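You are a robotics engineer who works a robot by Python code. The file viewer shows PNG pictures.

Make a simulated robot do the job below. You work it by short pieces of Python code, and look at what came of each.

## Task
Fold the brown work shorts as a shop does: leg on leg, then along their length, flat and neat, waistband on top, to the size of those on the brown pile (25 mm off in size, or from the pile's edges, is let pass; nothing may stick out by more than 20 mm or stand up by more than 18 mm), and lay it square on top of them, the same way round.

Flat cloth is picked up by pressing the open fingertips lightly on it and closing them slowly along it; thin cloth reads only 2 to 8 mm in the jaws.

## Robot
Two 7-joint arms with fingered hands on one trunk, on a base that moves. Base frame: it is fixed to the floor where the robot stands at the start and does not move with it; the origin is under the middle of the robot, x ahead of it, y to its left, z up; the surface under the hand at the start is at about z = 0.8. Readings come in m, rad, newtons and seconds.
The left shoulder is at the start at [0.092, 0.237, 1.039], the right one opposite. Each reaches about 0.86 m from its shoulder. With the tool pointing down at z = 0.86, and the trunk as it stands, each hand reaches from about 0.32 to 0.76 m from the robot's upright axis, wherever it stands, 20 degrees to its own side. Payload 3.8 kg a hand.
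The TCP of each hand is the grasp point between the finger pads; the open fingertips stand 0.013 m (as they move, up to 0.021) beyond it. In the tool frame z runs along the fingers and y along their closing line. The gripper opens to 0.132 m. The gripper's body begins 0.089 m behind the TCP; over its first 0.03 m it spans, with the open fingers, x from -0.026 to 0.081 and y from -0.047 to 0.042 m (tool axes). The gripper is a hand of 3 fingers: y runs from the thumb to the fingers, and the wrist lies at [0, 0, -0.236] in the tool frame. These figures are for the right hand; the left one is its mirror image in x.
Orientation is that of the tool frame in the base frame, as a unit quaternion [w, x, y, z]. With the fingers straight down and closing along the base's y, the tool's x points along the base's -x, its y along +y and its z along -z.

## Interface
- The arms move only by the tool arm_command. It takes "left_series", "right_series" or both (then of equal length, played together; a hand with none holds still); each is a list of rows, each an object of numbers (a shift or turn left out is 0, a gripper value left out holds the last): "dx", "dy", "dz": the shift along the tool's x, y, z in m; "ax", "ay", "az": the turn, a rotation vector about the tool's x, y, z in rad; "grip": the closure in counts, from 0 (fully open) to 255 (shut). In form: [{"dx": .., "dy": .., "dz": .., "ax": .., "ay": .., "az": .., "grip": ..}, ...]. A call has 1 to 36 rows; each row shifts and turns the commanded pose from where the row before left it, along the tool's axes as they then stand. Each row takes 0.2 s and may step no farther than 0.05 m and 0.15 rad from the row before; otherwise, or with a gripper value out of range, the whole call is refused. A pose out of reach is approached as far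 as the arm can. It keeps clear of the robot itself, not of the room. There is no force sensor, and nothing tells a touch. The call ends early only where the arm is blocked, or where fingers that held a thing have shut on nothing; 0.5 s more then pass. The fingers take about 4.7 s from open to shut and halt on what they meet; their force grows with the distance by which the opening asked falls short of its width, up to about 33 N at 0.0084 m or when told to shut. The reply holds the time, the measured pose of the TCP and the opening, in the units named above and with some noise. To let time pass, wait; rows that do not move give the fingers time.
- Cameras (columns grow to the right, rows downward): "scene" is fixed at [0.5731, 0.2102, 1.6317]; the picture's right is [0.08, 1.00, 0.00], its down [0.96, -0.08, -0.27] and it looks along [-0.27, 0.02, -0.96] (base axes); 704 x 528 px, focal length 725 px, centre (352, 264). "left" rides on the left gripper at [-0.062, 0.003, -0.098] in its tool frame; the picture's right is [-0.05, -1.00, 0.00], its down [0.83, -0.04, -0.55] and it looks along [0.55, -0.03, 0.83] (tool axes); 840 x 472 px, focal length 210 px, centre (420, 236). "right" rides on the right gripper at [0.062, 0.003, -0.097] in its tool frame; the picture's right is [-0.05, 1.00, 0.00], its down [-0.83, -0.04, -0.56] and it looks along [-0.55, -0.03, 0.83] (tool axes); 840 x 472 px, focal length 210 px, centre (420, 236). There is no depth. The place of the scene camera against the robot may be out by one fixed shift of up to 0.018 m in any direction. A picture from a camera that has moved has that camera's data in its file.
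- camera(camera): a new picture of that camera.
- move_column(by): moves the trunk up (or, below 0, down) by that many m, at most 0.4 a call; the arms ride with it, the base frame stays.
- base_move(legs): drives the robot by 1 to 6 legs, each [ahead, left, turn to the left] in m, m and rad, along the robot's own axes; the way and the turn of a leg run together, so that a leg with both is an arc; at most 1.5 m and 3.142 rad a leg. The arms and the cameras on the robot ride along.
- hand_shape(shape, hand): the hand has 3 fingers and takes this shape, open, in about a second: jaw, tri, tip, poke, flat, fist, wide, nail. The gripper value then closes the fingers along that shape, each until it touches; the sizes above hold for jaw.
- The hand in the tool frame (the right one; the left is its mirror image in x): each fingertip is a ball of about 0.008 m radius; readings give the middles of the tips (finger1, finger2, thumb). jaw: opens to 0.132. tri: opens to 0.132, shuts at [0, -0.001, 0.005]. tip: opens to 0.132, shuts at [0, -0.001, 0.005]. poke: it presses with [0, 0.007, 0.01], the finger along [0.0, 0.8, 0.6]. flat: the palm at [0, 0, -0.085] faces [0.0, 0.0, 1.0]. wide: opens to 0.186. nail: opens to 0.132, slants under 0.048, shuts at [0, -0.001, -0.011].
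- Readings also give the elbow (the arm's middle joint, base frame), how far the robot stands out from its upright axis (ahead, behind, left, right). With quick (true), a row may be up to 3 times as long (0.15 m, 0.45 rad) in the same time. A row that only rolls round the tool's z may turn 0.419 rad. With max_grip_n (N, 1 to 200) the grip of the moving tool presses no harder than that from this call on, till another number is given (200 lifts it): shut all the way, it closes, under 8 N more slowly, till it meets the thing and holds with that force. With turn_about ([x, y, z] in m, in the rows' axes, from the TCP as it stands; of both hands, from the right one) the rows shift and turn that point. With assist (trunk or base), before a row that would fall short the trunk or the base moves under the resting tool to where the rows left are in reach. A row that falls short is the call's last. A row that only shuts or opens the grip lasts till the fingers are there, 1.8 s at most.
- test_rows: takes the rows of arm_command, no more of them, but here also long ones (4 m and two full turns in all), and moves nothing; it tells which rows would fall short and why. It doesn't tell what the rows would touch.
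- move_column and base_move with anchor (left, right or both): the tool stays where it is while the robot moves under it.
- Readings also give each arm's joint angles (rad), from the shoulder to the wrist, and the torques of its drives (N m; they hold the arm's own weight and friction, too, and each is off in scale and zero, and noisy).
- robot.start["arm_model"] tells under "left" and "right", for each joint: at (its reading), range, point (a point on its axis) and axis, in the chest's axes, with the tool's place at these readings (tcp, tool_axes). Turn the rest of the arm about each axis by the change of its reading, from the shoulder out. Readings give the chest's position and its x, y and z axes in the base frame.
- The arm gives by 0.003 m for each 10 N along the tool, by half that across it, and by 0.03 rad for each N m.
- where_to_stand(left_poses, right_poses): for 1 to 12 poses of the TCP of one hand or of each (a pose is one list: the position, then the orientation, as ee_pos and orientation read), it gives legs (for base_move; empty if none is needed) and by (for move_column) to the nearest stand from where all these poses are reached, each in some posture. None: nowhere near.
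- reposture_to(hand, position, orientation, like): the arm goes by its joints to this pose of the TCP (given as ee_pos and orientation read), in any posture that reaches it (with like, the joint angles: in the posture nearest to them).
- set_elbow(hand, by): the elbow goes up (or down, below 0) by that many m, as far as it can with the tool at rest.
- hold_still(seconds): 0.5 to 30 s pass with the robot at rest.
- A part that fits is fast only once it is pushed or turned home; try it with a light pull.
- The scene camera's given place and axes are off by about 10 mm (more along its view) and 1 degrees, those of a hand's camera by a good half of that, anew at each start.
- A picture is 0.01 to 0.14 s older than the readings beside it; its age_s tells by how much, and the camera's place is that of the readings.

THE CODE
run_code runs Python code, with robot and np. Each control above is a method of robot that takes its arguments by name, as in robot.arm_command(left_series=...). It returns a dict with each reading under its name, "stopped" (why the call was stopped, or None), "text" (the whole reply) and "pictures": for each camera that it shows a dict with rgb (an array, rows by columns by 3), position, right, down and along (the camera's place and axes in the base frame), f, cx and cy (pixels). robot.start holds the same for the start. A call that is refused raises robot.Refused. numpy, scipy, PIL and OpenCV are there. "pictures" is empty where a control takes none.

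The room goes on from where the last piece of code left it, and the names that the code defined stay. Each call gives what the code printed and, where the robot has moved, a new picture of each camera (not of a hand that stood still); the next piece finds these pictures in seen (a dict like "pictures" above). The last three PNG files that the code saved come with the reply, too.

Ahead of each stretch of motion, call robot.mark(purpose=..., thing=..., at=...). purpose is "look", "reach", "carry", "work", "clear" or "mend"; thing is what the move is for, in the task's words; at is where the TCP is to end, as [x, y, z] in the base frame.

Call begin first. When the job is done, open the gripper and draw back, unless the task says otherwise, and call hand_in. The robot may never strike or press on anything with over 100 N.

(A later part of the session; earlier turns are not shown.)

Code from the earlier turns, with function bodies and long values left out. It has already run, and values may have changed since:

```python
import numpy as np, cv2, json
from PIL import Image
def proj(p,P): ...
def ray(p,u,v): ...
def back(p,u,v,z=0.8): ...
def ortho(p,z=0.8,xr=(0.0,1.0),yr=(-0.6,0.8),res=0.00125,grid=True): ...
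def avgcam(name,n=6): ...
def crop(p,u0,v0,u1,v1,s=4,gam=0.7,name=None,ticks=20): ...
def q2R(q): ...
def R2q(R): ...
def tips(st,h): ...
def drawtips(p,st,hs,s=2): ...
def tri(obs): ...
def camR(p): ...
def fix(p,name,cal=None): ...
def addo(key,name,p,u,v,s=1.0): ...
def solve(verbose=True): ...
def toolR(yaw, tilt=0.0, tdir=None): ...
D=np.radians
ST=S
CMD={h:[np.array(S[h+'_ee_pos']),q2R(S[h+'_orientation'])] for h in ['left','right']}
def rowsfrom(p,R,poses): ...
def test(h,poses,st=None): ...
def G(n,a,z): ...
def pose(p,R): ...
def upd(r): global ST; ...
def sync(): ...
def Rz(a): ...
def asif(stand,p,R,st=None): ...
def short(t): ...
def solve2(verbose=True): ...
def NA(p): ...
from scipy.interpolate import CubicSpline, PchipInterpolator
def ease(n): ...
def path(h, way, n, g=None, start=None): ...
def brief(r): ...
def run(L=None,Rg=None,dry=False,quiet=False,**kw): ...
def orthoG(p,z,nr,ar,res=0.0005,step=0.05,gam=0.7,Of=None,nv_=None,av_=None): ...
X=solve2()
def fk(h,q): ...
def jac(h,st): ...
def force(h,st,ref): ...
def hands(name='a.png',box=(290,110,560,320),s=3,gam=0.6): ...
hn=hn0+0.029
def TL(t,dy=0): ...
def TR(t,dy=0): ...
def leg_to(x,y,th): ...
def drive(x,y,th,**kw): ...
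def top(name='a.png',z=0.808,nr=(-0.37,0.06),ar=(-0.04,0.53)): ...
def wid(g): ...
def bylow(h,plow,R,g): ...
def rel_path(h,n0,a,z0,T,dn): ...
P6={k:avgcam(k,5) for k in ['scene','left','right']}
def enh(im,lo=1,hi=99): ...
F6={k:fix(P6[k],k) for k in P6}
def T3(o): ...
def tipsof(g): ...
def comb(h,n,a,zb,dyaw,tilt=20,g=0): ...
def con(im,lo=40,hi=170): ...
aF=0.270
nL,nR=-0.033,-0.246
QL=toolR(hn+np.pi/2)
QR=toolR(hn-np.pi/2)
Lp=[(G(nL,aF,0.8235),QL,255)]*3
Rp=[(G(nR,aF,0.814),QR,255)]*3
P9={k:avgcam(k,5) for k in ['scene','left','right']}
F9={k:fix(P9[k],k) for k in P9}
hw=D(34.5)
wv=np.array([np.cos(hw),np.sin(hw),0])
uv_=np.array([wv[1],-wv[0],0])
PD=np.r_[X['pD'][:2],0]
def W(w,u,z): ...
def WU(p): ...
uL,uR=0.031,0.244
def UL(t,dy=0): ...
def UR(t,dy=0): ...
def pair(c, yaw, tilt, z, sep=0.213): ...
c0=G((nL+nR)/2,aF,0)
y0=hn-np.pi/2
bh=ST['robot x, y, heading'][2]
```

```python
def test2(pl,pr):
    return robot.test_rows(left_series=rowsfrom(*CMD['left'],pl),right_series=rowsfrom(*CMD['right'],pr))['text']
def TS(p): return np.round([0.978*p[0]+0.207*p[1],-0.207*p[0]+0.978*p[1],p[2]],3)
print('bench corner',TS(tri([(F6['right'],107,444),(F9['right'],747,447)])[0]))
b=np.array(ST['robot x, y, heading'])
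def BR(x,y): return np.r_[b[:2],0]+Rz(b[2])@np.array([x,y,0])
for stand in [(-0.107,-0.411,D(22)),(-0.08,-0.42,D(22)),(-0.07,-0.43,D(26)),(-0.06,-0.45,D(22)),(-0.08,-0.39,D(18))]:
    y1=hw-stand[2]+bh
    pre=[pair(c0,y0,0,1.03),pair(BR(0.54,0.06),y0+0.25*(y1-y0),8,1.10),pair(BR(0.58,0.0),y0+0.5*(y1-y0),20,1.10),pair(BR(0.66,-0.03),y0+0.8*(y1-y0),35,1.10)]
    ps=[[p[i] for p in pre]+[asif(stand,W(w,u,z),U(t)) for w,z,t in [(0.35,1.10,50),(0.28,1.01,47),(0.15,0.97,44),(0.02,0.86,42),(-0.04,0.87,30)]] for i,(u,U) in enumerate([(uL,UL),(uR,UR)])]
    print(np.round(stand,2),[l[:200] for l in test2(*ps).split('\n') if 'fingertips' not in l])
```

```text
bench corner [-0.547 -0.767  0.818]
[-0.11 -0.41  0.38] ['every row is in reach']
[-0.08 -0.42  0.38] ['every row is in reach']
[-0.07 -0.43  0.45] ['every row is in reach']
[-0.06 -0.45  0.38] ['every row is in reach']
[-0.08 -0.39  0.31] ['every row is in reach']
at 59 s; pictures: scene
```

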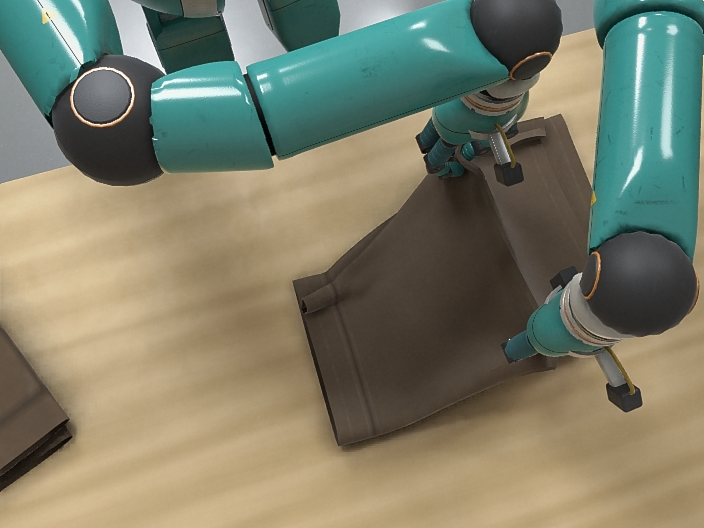

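```python
B3=(-0.08,-0.42,D(22))
def pairpath(keys,n,dzL=0.006,sep=0.213):
    # keys: rows of (x,y,z,yaw,tilt)
    K=np.array(keys,float); d=np.diff(K,axis=0)
    seg=np.maximum(np.linalg.norm(d[:,:3],axis=1)/0.05,np.hypot(d[:,3],D(d[:,4]))/0.15); k=np.r_[0,np.cumsum(seg)]/seg.sum()
    Q=PchipInterpolator(k,K)(ease(n)); L_,R_=[],[]
    for q in Q:
        a,b_=pair(q[:2],q[3],q[4],q[2],sep); L_.append((a[0]+[0,0,dzL],a[1])); R_.append(b_)
    return L_,R_
y1=hw-B3[2]+bh
cS,_=asif(B3,W(0.35,0.1375,0),np.eye(3))
keys=[(*c0[:2],0.908,y0,0),(*c0[:2],1.03,y0+0.03,0),(*BR(0.54,0.06)[:2],1.10,y0+0.25*(y1-y0),0),(*BR(0.57,0.0)[:2],1.115,y0+0.55*(y1-y0),8)]
Lp,Rp=pairpath(keys,20)
t=test2(Lp,Rp); print(t)
if t.startswith('every'): run(Lp,Rp); hands(box=(220,40,620,340),s=2);
```

```text
every row is in reach
left fingertips at the last pose, as now bent (base frame): [[0.46, 0.43, 1.117], [0.454, 0.407, 1.117], [0.475, 0.413, 1.121]]
right fingertips at the last pose, as now bent (base frame): [[0.421, 0.221, 1.113], [0.414, 0.198, 1.113], [0.403, 0.213, 1.114]]
t=63.7 stopped=None base=[-0.0971, 0.1172, 0.352] chest=[-0.0814, 0.1196, 1.1475]
 left p=[0.4665, 0.4159, 1.1206] err=[ 0.2 -0.5 -0.4] rot=[ 0.002  0.002 -0.002] w=0.0115 tips=[[-0.0121, 0.0093, 0.0032], [0.0122, 0.0093, 0.0026], [-0.0002, -0.0076, 0.0002]]
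    q=[2.005, 0.606, -0.969, 0.84, -1.669, 1.841, 0.065] tq=[19.27, 6.55, 5.17, 0.21, -0.42, -0.17, -0.02] elbow=[0.167, 0.4869, 1.239]
 right p=[0.4103, 0.2115, 1.1138] err=[ 0.5  0.5 -1.2] rot=[ 0.002 -0.001 -0.002] w=0.0098 tips=[[0.0114, 0.0082, 0.0033], [-0.0117, 0.0071, 0.0033], [-0.0003, -0.0062, -0.0008]]
    q=[2.138, 0.843, -1.283, 1.517, -1.346, 1.773, -1.365] tq=[14.83, 6.03, 5.12, -1.07, 0.17, 0.36, 0.05] elbow=[0.3389, -0.07, 1.286]
at 64 s; pictures: scene, right, left, a.png
```

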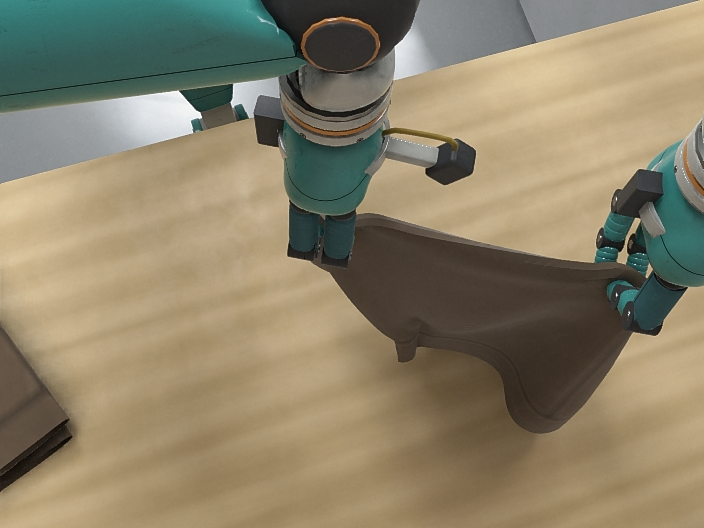

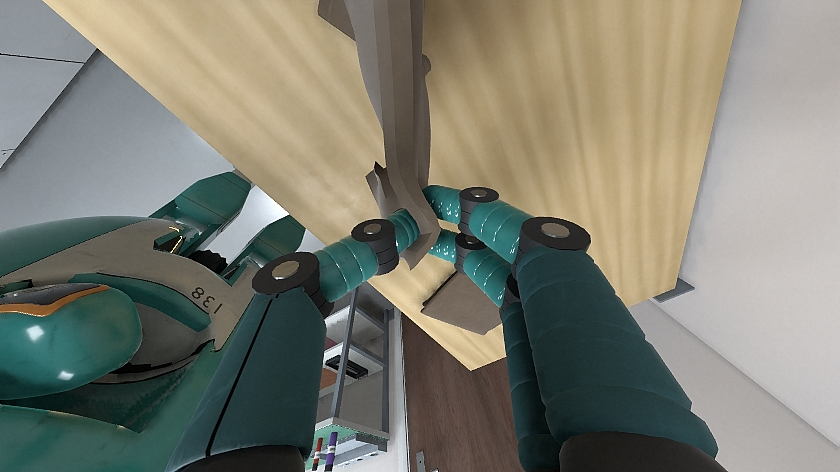

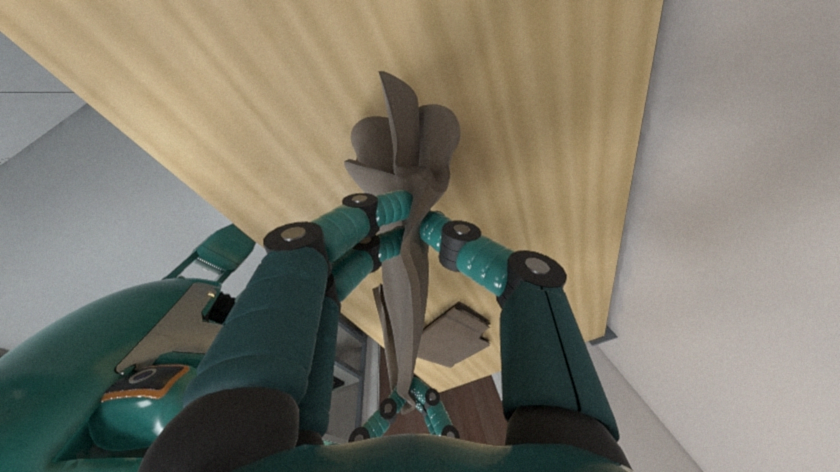

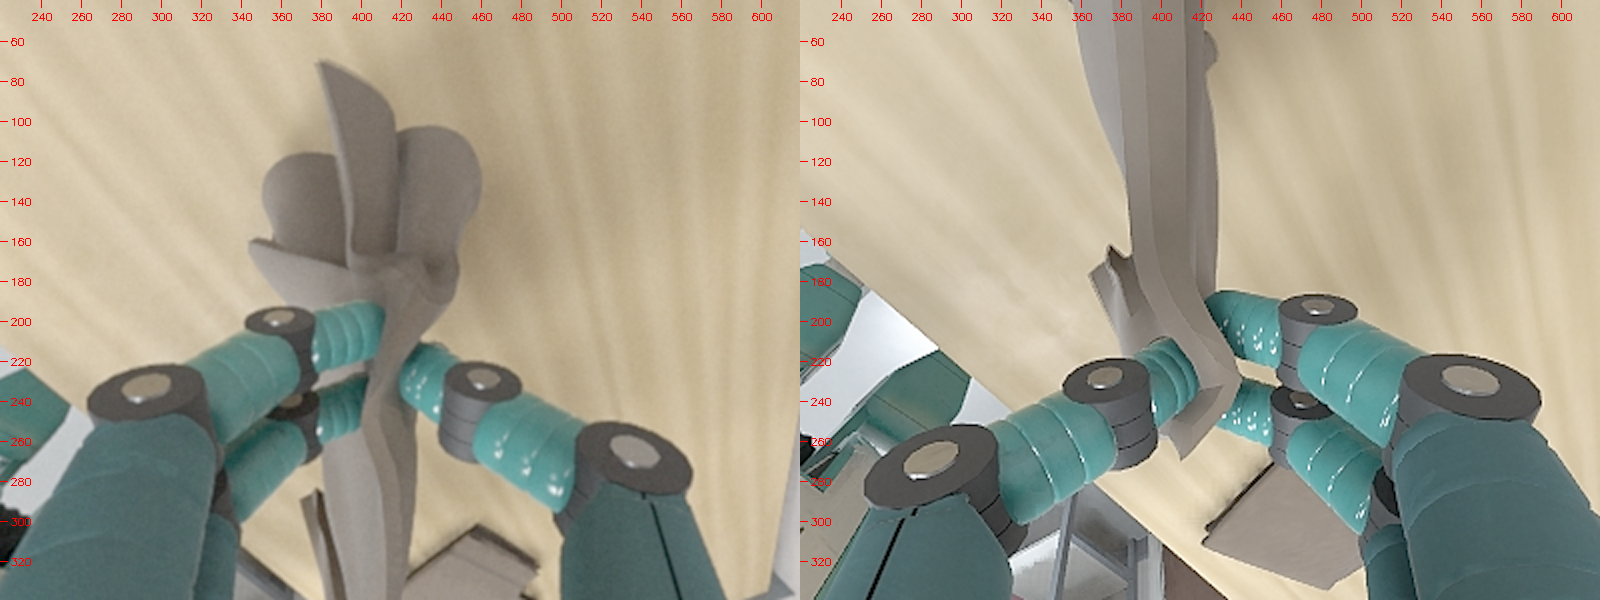

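```python
P10={k:avgcam(k,5) for k in ['scene','left','right']}; S10=ST; F10={k:fix(P10[k],k) for k in P10}
Image.fromarray(con(crop(P10['scene'],300,190,680,450,4,1),20,150)).save('a.png')
Image.fromarray(con(np.hstack([crop(P10['left'],330,55,480,225,6,1),crop(P10['right'],300,0,450,170,6,1)]),30,170)).save('b.png')
Image.fromarray(con(np.hstack([crop(P10['left'],350,250,500,420,6,1),crop(P10['right'],330,130,480,300,6,1)]),30,170)).save('c.png')
cc=(np.array(ST['left_ee_pos'])+np.array(ST['right_ee_pos']))/2; yw=keys[-1][3]
def HF(p): 
    d=p-np.array(ST['left_ee_pos']); return np.round([d@[np.cos(yw),np.sin(yw),0],d@[np.sin(yw),-np.cos(yw),0],d[2]],3)
for nm,o in dict(bulge=[(F10['scene'],543,433),(F10['left'],460,128)],tube=[(F10['scene'],405,361),(F10['right'],430,65)],hemout=[(F10['left'],375,288),(F10['right'],366,177)],hemridge=[(F10['left'],380,285),(F10['right'],375,162)]).items():
    x_,e=tri(o); print(nm,HF(x_),e)
```

```text
bulge [ 0.097 -0.022 -0.246] [[0.0, 0.0], [-0.0, 0.0]]
tube [ 0.051  0.126 -0.248] [[0.7, 0.1], [0.1, 0.7]]
hemout [-0.046  0.236 -0.177] [[-0.1, 0.0], [0.2, -0.0]]
hemridge [-0.033  0.216 -0.165] [[1.3, -0.2], [-1.9, 0.3]]
at 65 s; pictures: a.png, b.png, c.png
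```

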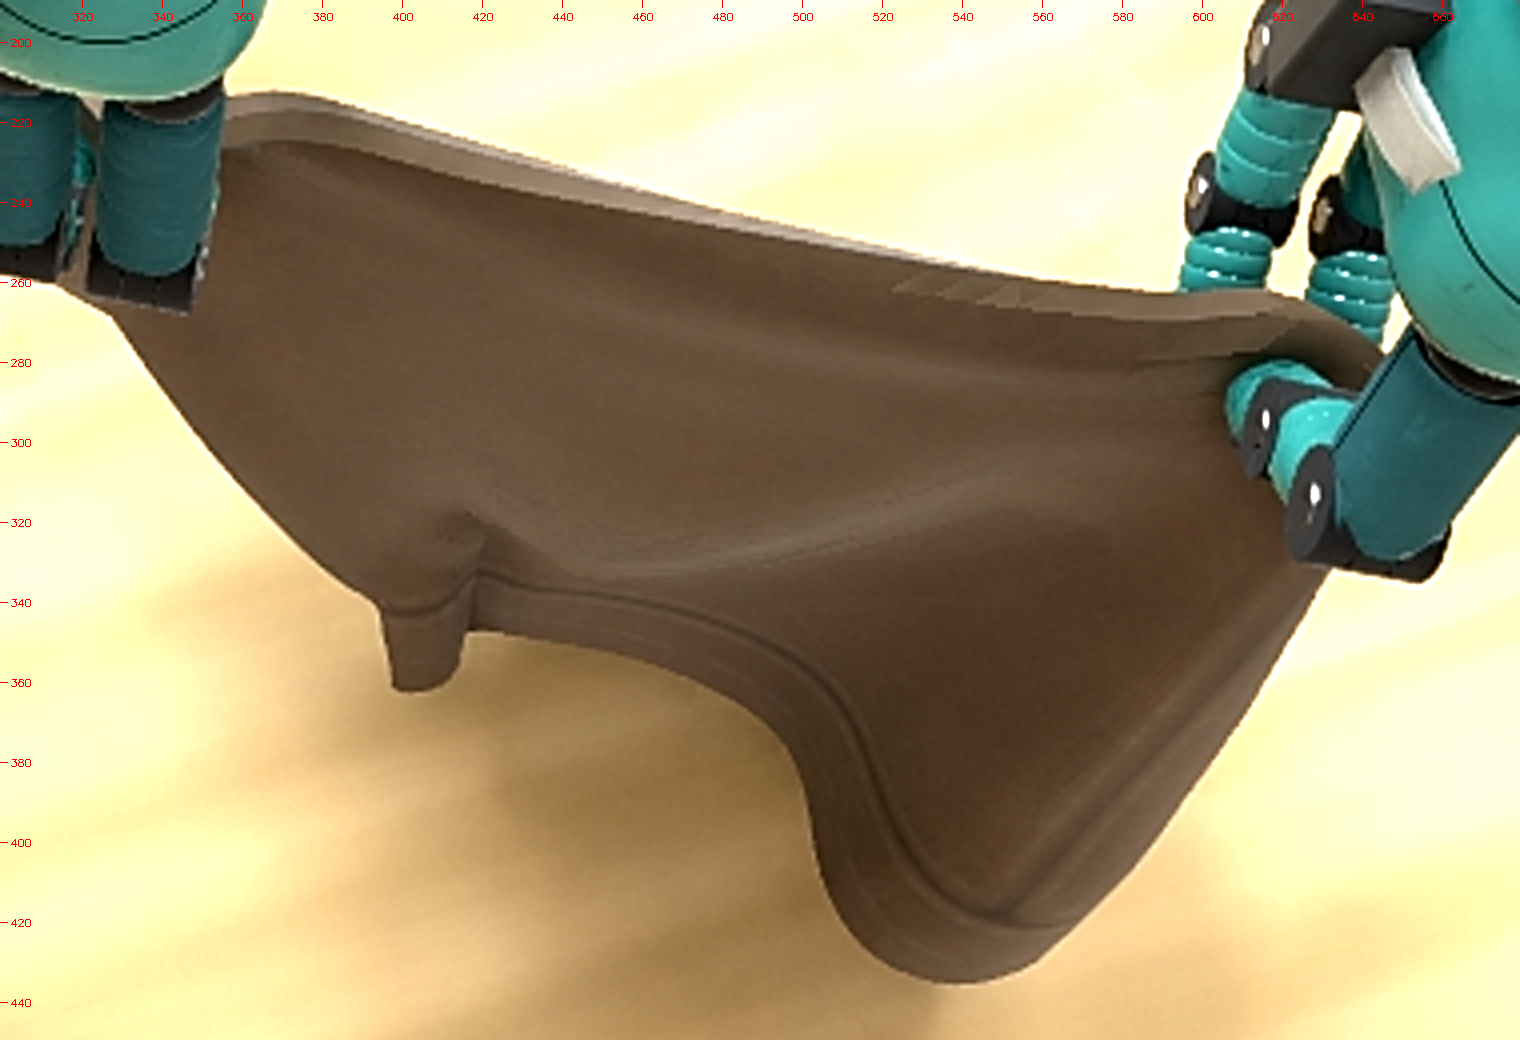

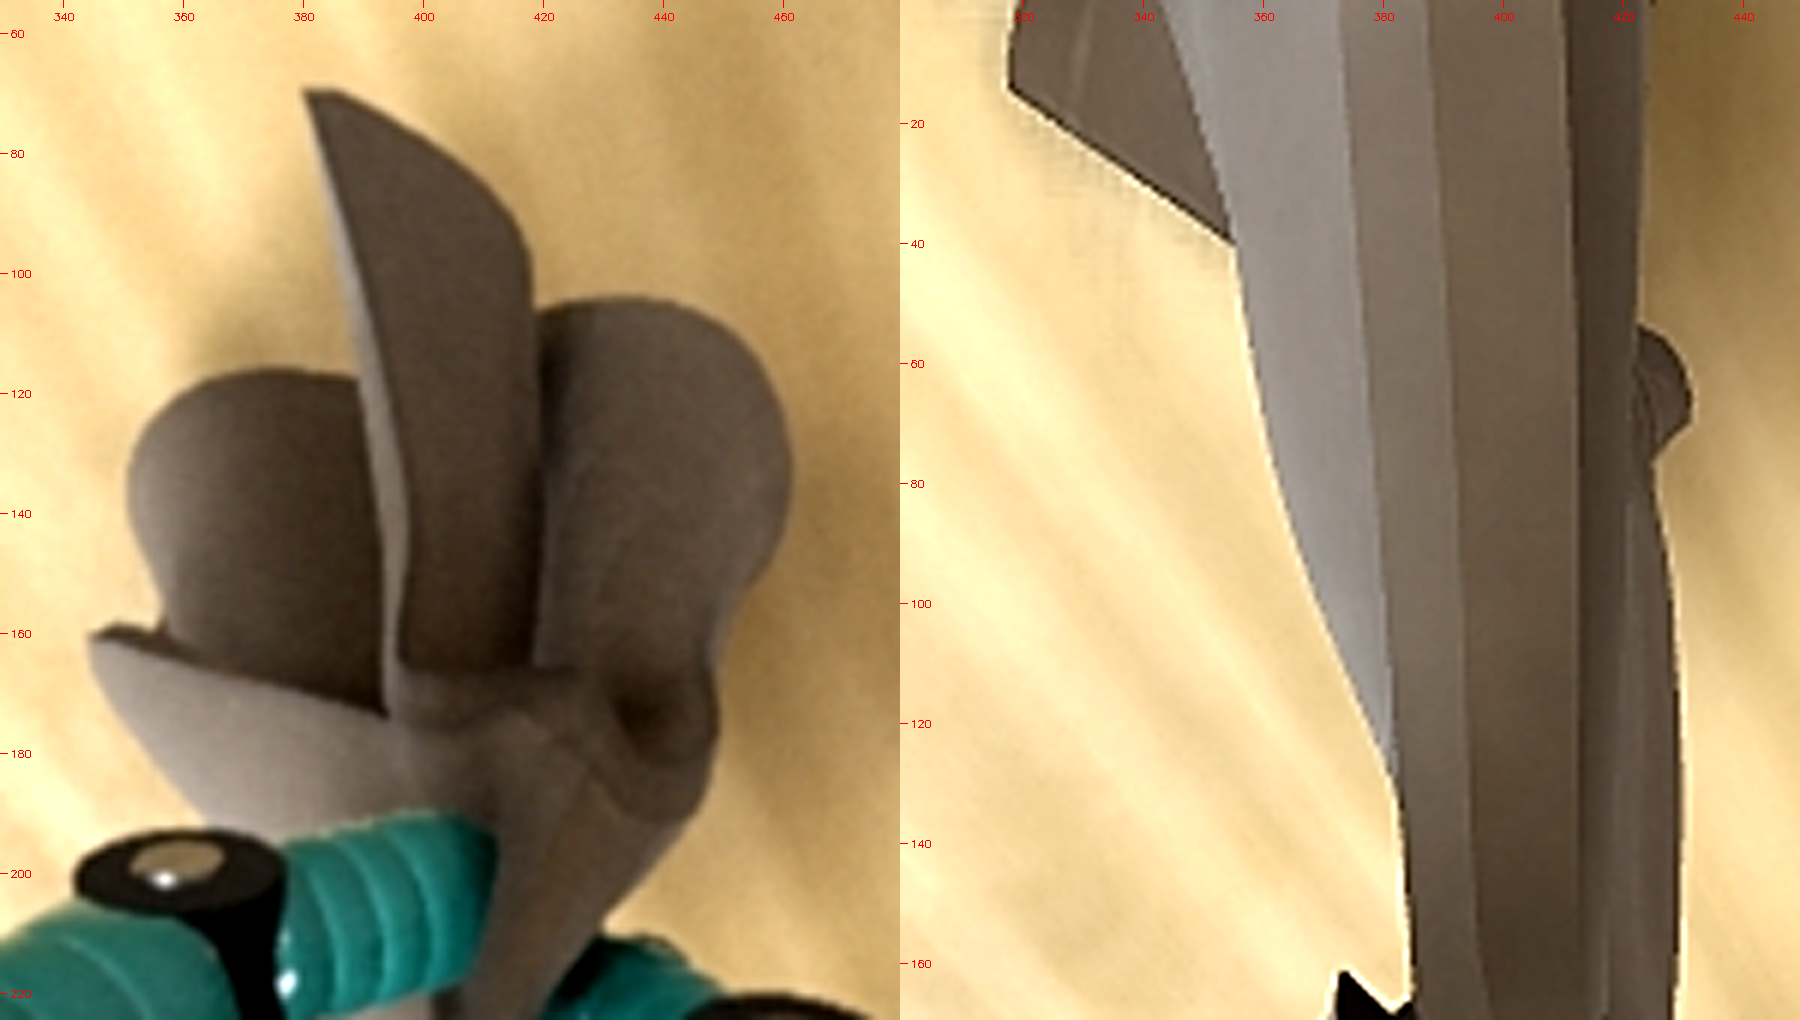

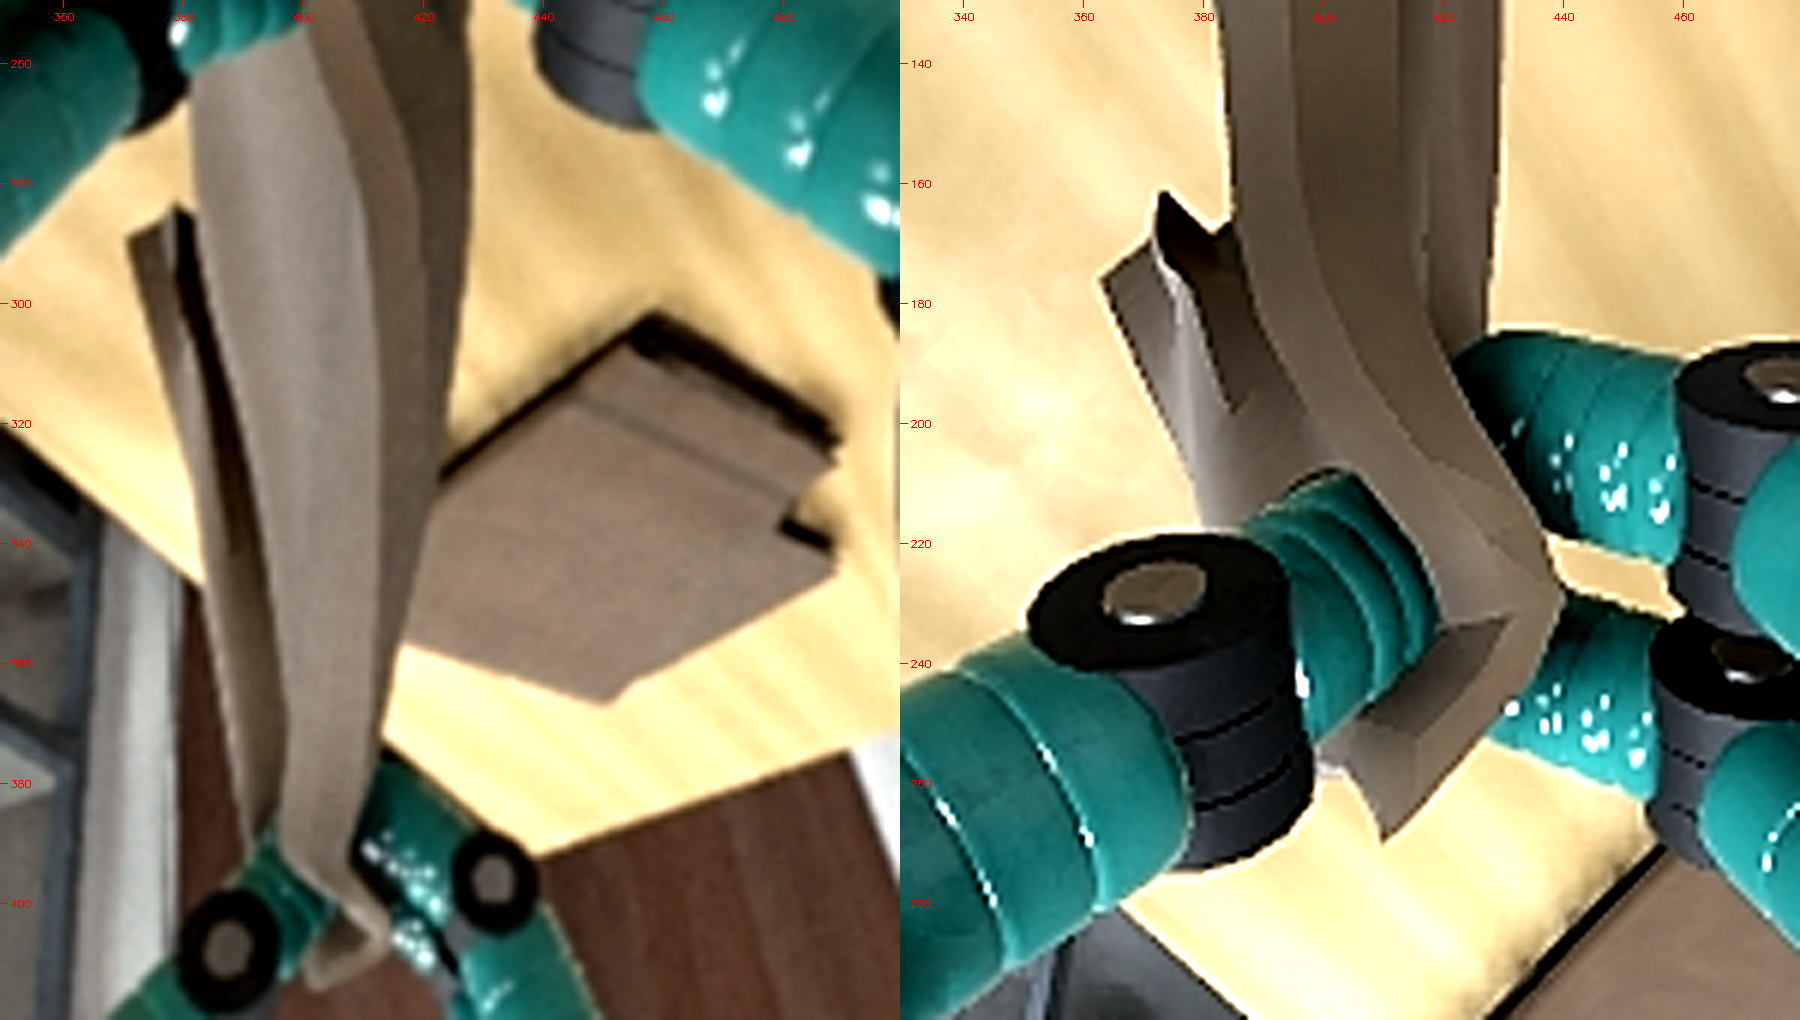

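```python
robot.mark(purpose='carry',thing='the folded shorts, onto the brown pile',at=W(0.02,uL,0.86).tolist())
drive(*B3); sync()
P11={k:avgcam(k,3) for k in ['scene','left','right']}; S11=ST; F11={k:fix(P11[k],k) for k in P11}
def orthoW(p,z,wr=(-0.08,0.45),ur=(-0.12,0.40),res=0.0006,gam=0.7,step=0.05):
    ws=np.arange(wr[1],wr[0],-res); us=np.arange(ur[0],ur[1],res)
    Wm,U=np.meshgrid(ws,us,indexing='ij'); P=PD+Wm[...,None]*wv+U[...,None]*uv_+np.array([0,0,z])
    uv,zz=proj(p,P); uv[zz<0.01]=-10
    im=cv2.remap(np.ascontiguousarray(p['rgb']),uv[...,0].astype('f4'),uv[...,1].astype('f4'),cv2.INTER_CUBIC)
    im=(255*(im/255.)**gam).astype('u1').copy()
    for x in np.arange(np.ceil(wr[0]/step)*step,wr[1],step):
        r=int(round((wr[1]-x)/res)); im[r:r+1,::6]=(0,255,255); cv2.putText(im,f'{x:.2f}',(2,r-2),0,0.4,(255,0,0),1)
    for y in np.arange(np.ceil(ur[0]/step)*step,ur[1],step):
        c=int(round((y-ur[0])/res)); im[::6,c:c+1]=(0,255,255); cv2.putText(im,f'{y:.2f}',(c+2,12),0,0.4,(255,0,0),1)
    ol=np.array([[0,0],[0.2655,-0.004],[0.261,0.185],[0.22,0.187],[0.185,0.22],[0.185,0.308],[0.02,0.29],[-0.003,0.269],[0,0]])
    cv2.polylines(im,[np.stack([(ol[:,1]-ur[0])/res,(wr[1]-ol[:,0])/res],1).astype('i4')],False,(255,0,255),1)
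    return im
Image.fromarray(np.hstack([orthoW(F11[k],0.833) for k in ['left','right']])).save('a.png')
```

```text
t=70.1 stopped=None base=[-0.0823, -0.4195, 0.38] chest=[-0.0689, -0.4158, 1.1474]
 left p=[0.467, -0.0985, 1.1204] err=[-5.5  6.1 -0.6] rot=[0.002 0.003 0.009] w=0.0115 tips=[[-0.0121, 0.0093, 0.0032], [0.0122, 0.0093, 0.0026], [-0.0002, -0.0076, 0.0002]]
    q=[2.005, 0.606, -0.969, 0.838, -1.669, 1.841, 0.063] tq=[19.5, 7.04, 5.03, 0.34, -0.46, -0.18, 0.03] elbow=[0.164, -0.0392, 1.239]
 right p=[0.4183, -0.3044, 1.1141] err=[-3.5  7.1 -0.9] rot=[ 0.002 -0.     0.009] w=0.0098 tips=[[0.0114, 0.0082, 0.0033], [-0.0117, 0.0071, 0.0033], [-0.0003, -0.0062, -0.0008]]
    q=[2.138, 0.843, -1.283, 1.518, -1.346, 1.773, -1.363] tq=[15.5, 5.29, 4.91, -1.14, 0.23, 0.5, 0.09] elbow=[0.3588, -0.5881, 1.286]
at 71 s; pictures: scene, right, left, a.png
```

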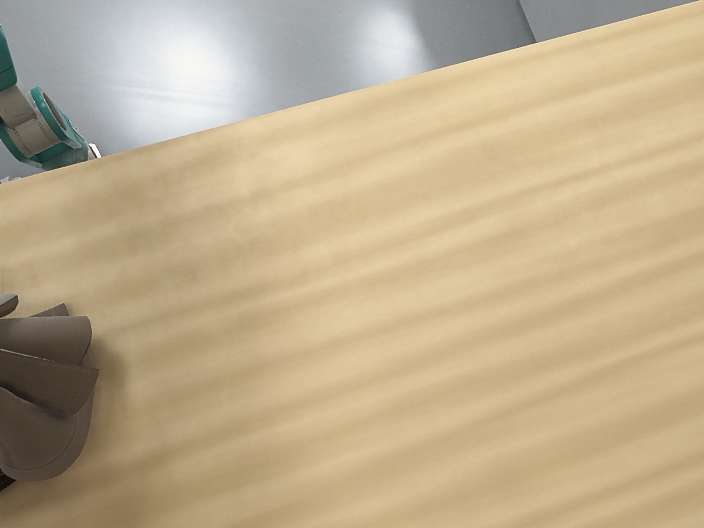

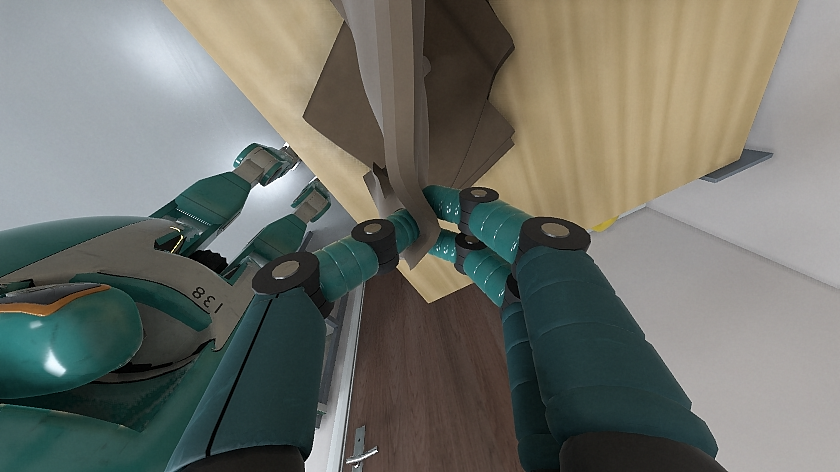

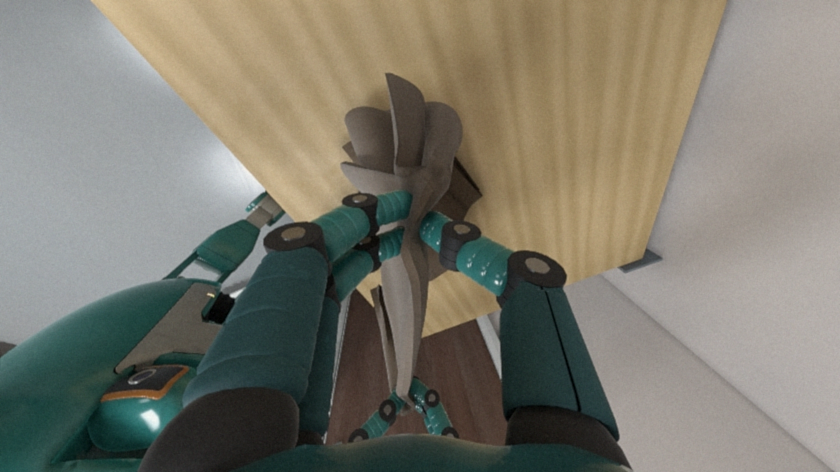

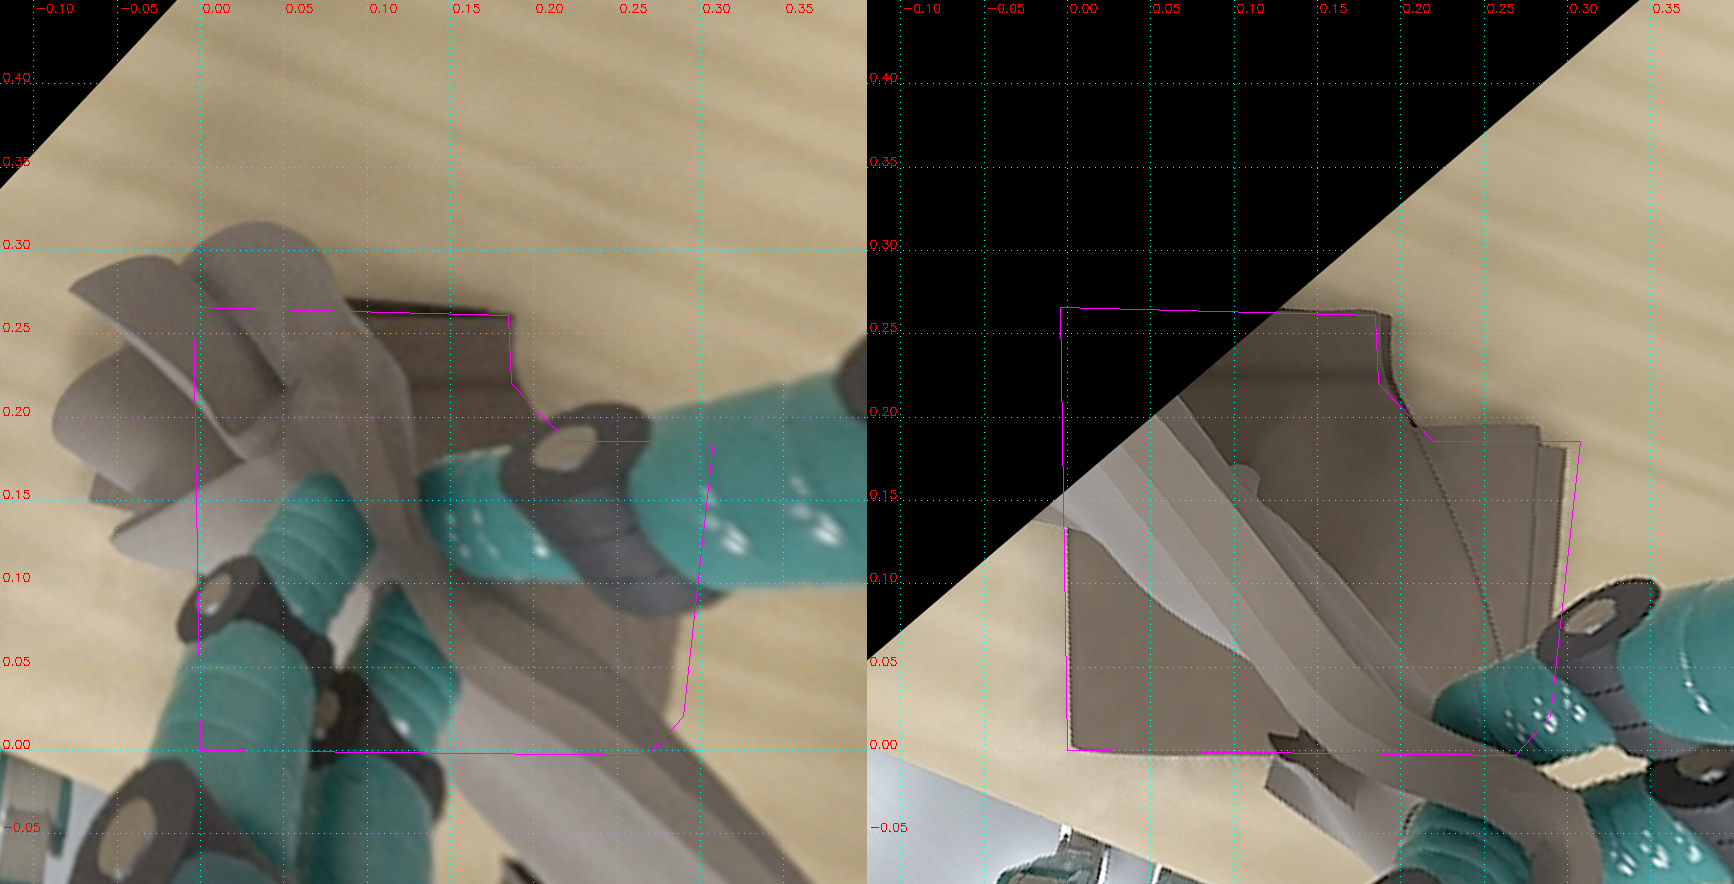

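```python
cc=(CMD['left'][0]+CMD['right'][0])/2; dd=CMD['right'][0]-CMD['left'][0]; ynow=np.arctan2(dd[1],dd[0])+np.pi/2
uC=0.138
def K(w,z,t,u=None,dy=0): return (*W(w,uC if u is None else u,0)[:2],z,hw+dy,t)
k0=(*cc[:2],1.114,ynow,8)
print(WU(cc),np.degrees(ynow))
for w0,t0 in [(0.41,58),(0.40,55),(0.39,55)]:
    kA=[k0,K(0.30,1.114,32,0.135,-0.3),K(w0,1.085,t0)]
    kB=[kA[-1],K(w0-0.015,1.05,t0),K(0.325,0.995,52)]
    kC=[kB[-1],K(0.20,0.985,48),K(0.11,0.935,45),K(0.02,0.86,42)]
    LA,RA=pairpath(kA,16); LB,RB=pairpath(kB,8); LC,RC=pairpath(kC,12)
    t=test2(LA+LB+LC,RA+RB+RC); print(w0,t0,t)
    if t.startswith('every'): break
if t.startswith('every'):
    run(LA,RA)
```

```text
[0.1414 0.0593 1.1172] -13.307195171795602
0.41 58 every row is in reach
left fingertips at the last pose, as now bent (base frame): [[0.316, -0.24, 0.858], [0.329, -0.259, 0.858], [0.332, -0.243, 0.871]]
right fingertips at the last pose, as now bent (base frame): [[0.447, -0.408, 0.864], [0.46, -0.429, 0.863], [0.444, -0.425, 0.857]]
t=78.6 stopped=None base=[-0.0823, -0.4195, 0.38] chest=[-0.0692, -0.4155, 1.1475]
 left p=[0.6481, -0.0268, 1.0907] err=[-0.2 -0.5 -0.3] rot=[-0.004  0.003 -0.007] w=0.0112 tips=[[-0.0121, 0.0093, 0.0032], [0.0122, 0.0093, 0.0026], [-0.0002, -0.0076, 0.0002]]
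    q=[1.929, 0.431, -1.265, 0.703, -2.384, 1.065, 1.091] tq=[21.28, 7.62, 4.61, -0.15, -1.03, -0.41, -0.01] elbow=[0.1901, -0.08, 1.191]
 right p=[0.7675, -0.2024, 1.0854] err=[-1.4 -0.5  0.4] rot=[-0.     0.001  0.002] w=0.0095 tips=[[0.0114, 0.0082, 0.0033], [-0.0117, 0.0071, 0.0033], [-0.0003, -0.0062, -0.0008]]
    q=[1.906, 0.436, -1.208, 0.321, -1.724, 0.654, -3.028] tq=[19.77, 8.09, 1.31, 0.94, -0.05, -0.94, 0.19] elbow=[0.3521, -0.478, 1.186]
at 79 s; pictures: scene, right, left
```

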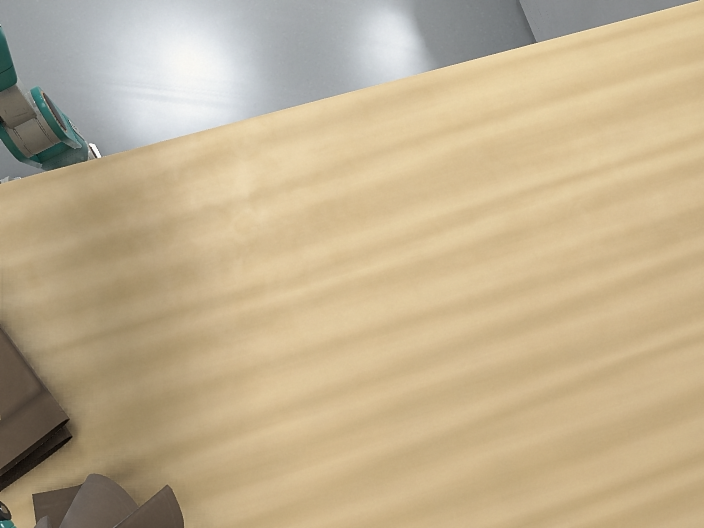

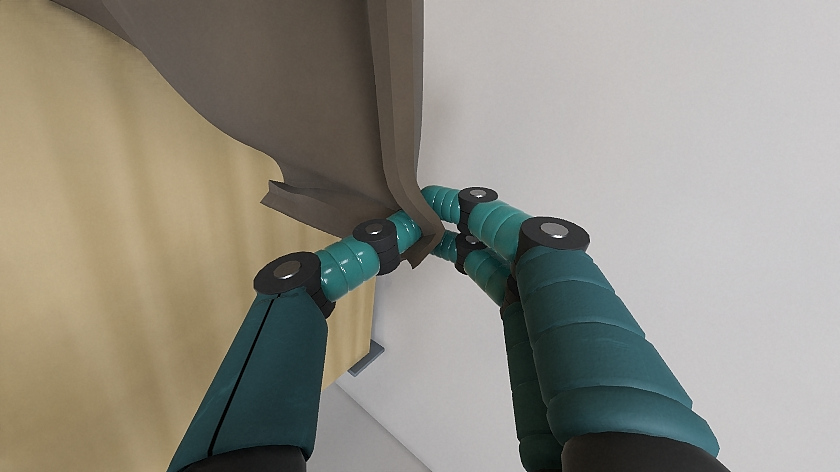

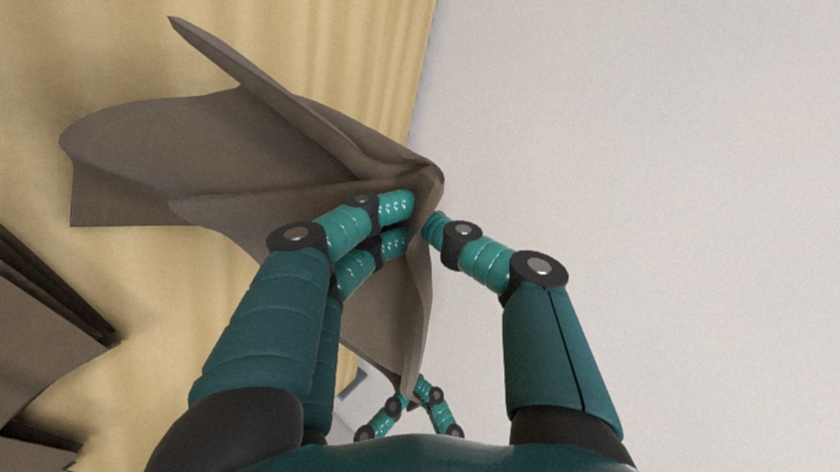

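```python
P12={k:avgcam(k,5) for k in ['scene','left','right']}; S12=ST; F12={k:fix(P12[k],k) for k in P12}
print('left clamp',WU(np.array(ST['left_ee_pos'])),'right',WU(np.array(ST['right_ee_pos'])))
for nm,o in dict(square=[(F12['scene'],33,494),(F12['left'],72,226)],lobe=[(F12['scene'],95,475),(F12['left'],60,145)],point=[(F12['scene'],167,485),(F12['left'],168,16)],upperInner=[(F12['scene'],33,518),(F12['left'],168,202)]).items():
    x_,e=tri(o); print(nm,WU(x_),'dist to left clamp',np.linalg.norm(x_-ST['left_ee_pos']).round(3),e)
for nm,o in dict(square=[(F11['scene'],65,303),(F11['left'],342,147)],point=[(F11['scene'],98,370),(F11['left'],388,73)],upper=[(F11['scene'],17,297),(F11['left'],342,164)]).items():
    x_,e=tri(o); print(nm,'dist to left clamp',np.linalg.norm(x_-S11['left_ee_pos']).round(3),(x_-S11['left_ee_pos']).round(3),e)
Image.fromarray(con(crop(P12['left'],40,0,460,400,3,1),30,170)).save('a.png')
Image.fromarray(con(crop(P12['right'],30,0,470,290,3,1),30,170)).save('b.png')
Image.fromarray(con(crop(P11['scene'],0,280,140,500,5,1),20,150)).save('c.png')
```

```text
left clamp [0.4096 0.0318 1.0907] right [0.4085 0.2441 1.0854]
square [0.2993 0.0792 0.7989] dist to left clamp 0.316 [[-2.6, 1.9], [-3.3, -3.1]]
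lobe [0.325  0.0175 0.793 ] dist to left clamp 0.31 [[-1.0, 2.2], [-5.1, -2.6]]
point [ 0.3966 -0.0613  0.9138] dist to left clamp 0.2 [[-0.2, 0.6], [-1.1, -1.1]]
upperInner [0.3471 0.0395 0.9371] dist to left clamp 0.166 [[1.9, -1.5], [2.3, 2.7]]
square dist to left clamp 0.347 [-0.097 -0.002 -0.333] [[0.1, -1.6], [1.0, -0.2]]
point dist to left clamp 0.21 [ 0.008  0.08  -0.194] [[-0.4, 0.9], [-0.8, -0.3]]
upper dist to left clamp 0.22 [-0.076 -0.003 -0.206] [[-0.1, -2.3], [1.7, -0.4]]
at 81 s; pictures: a.png, b.png, c.png
```

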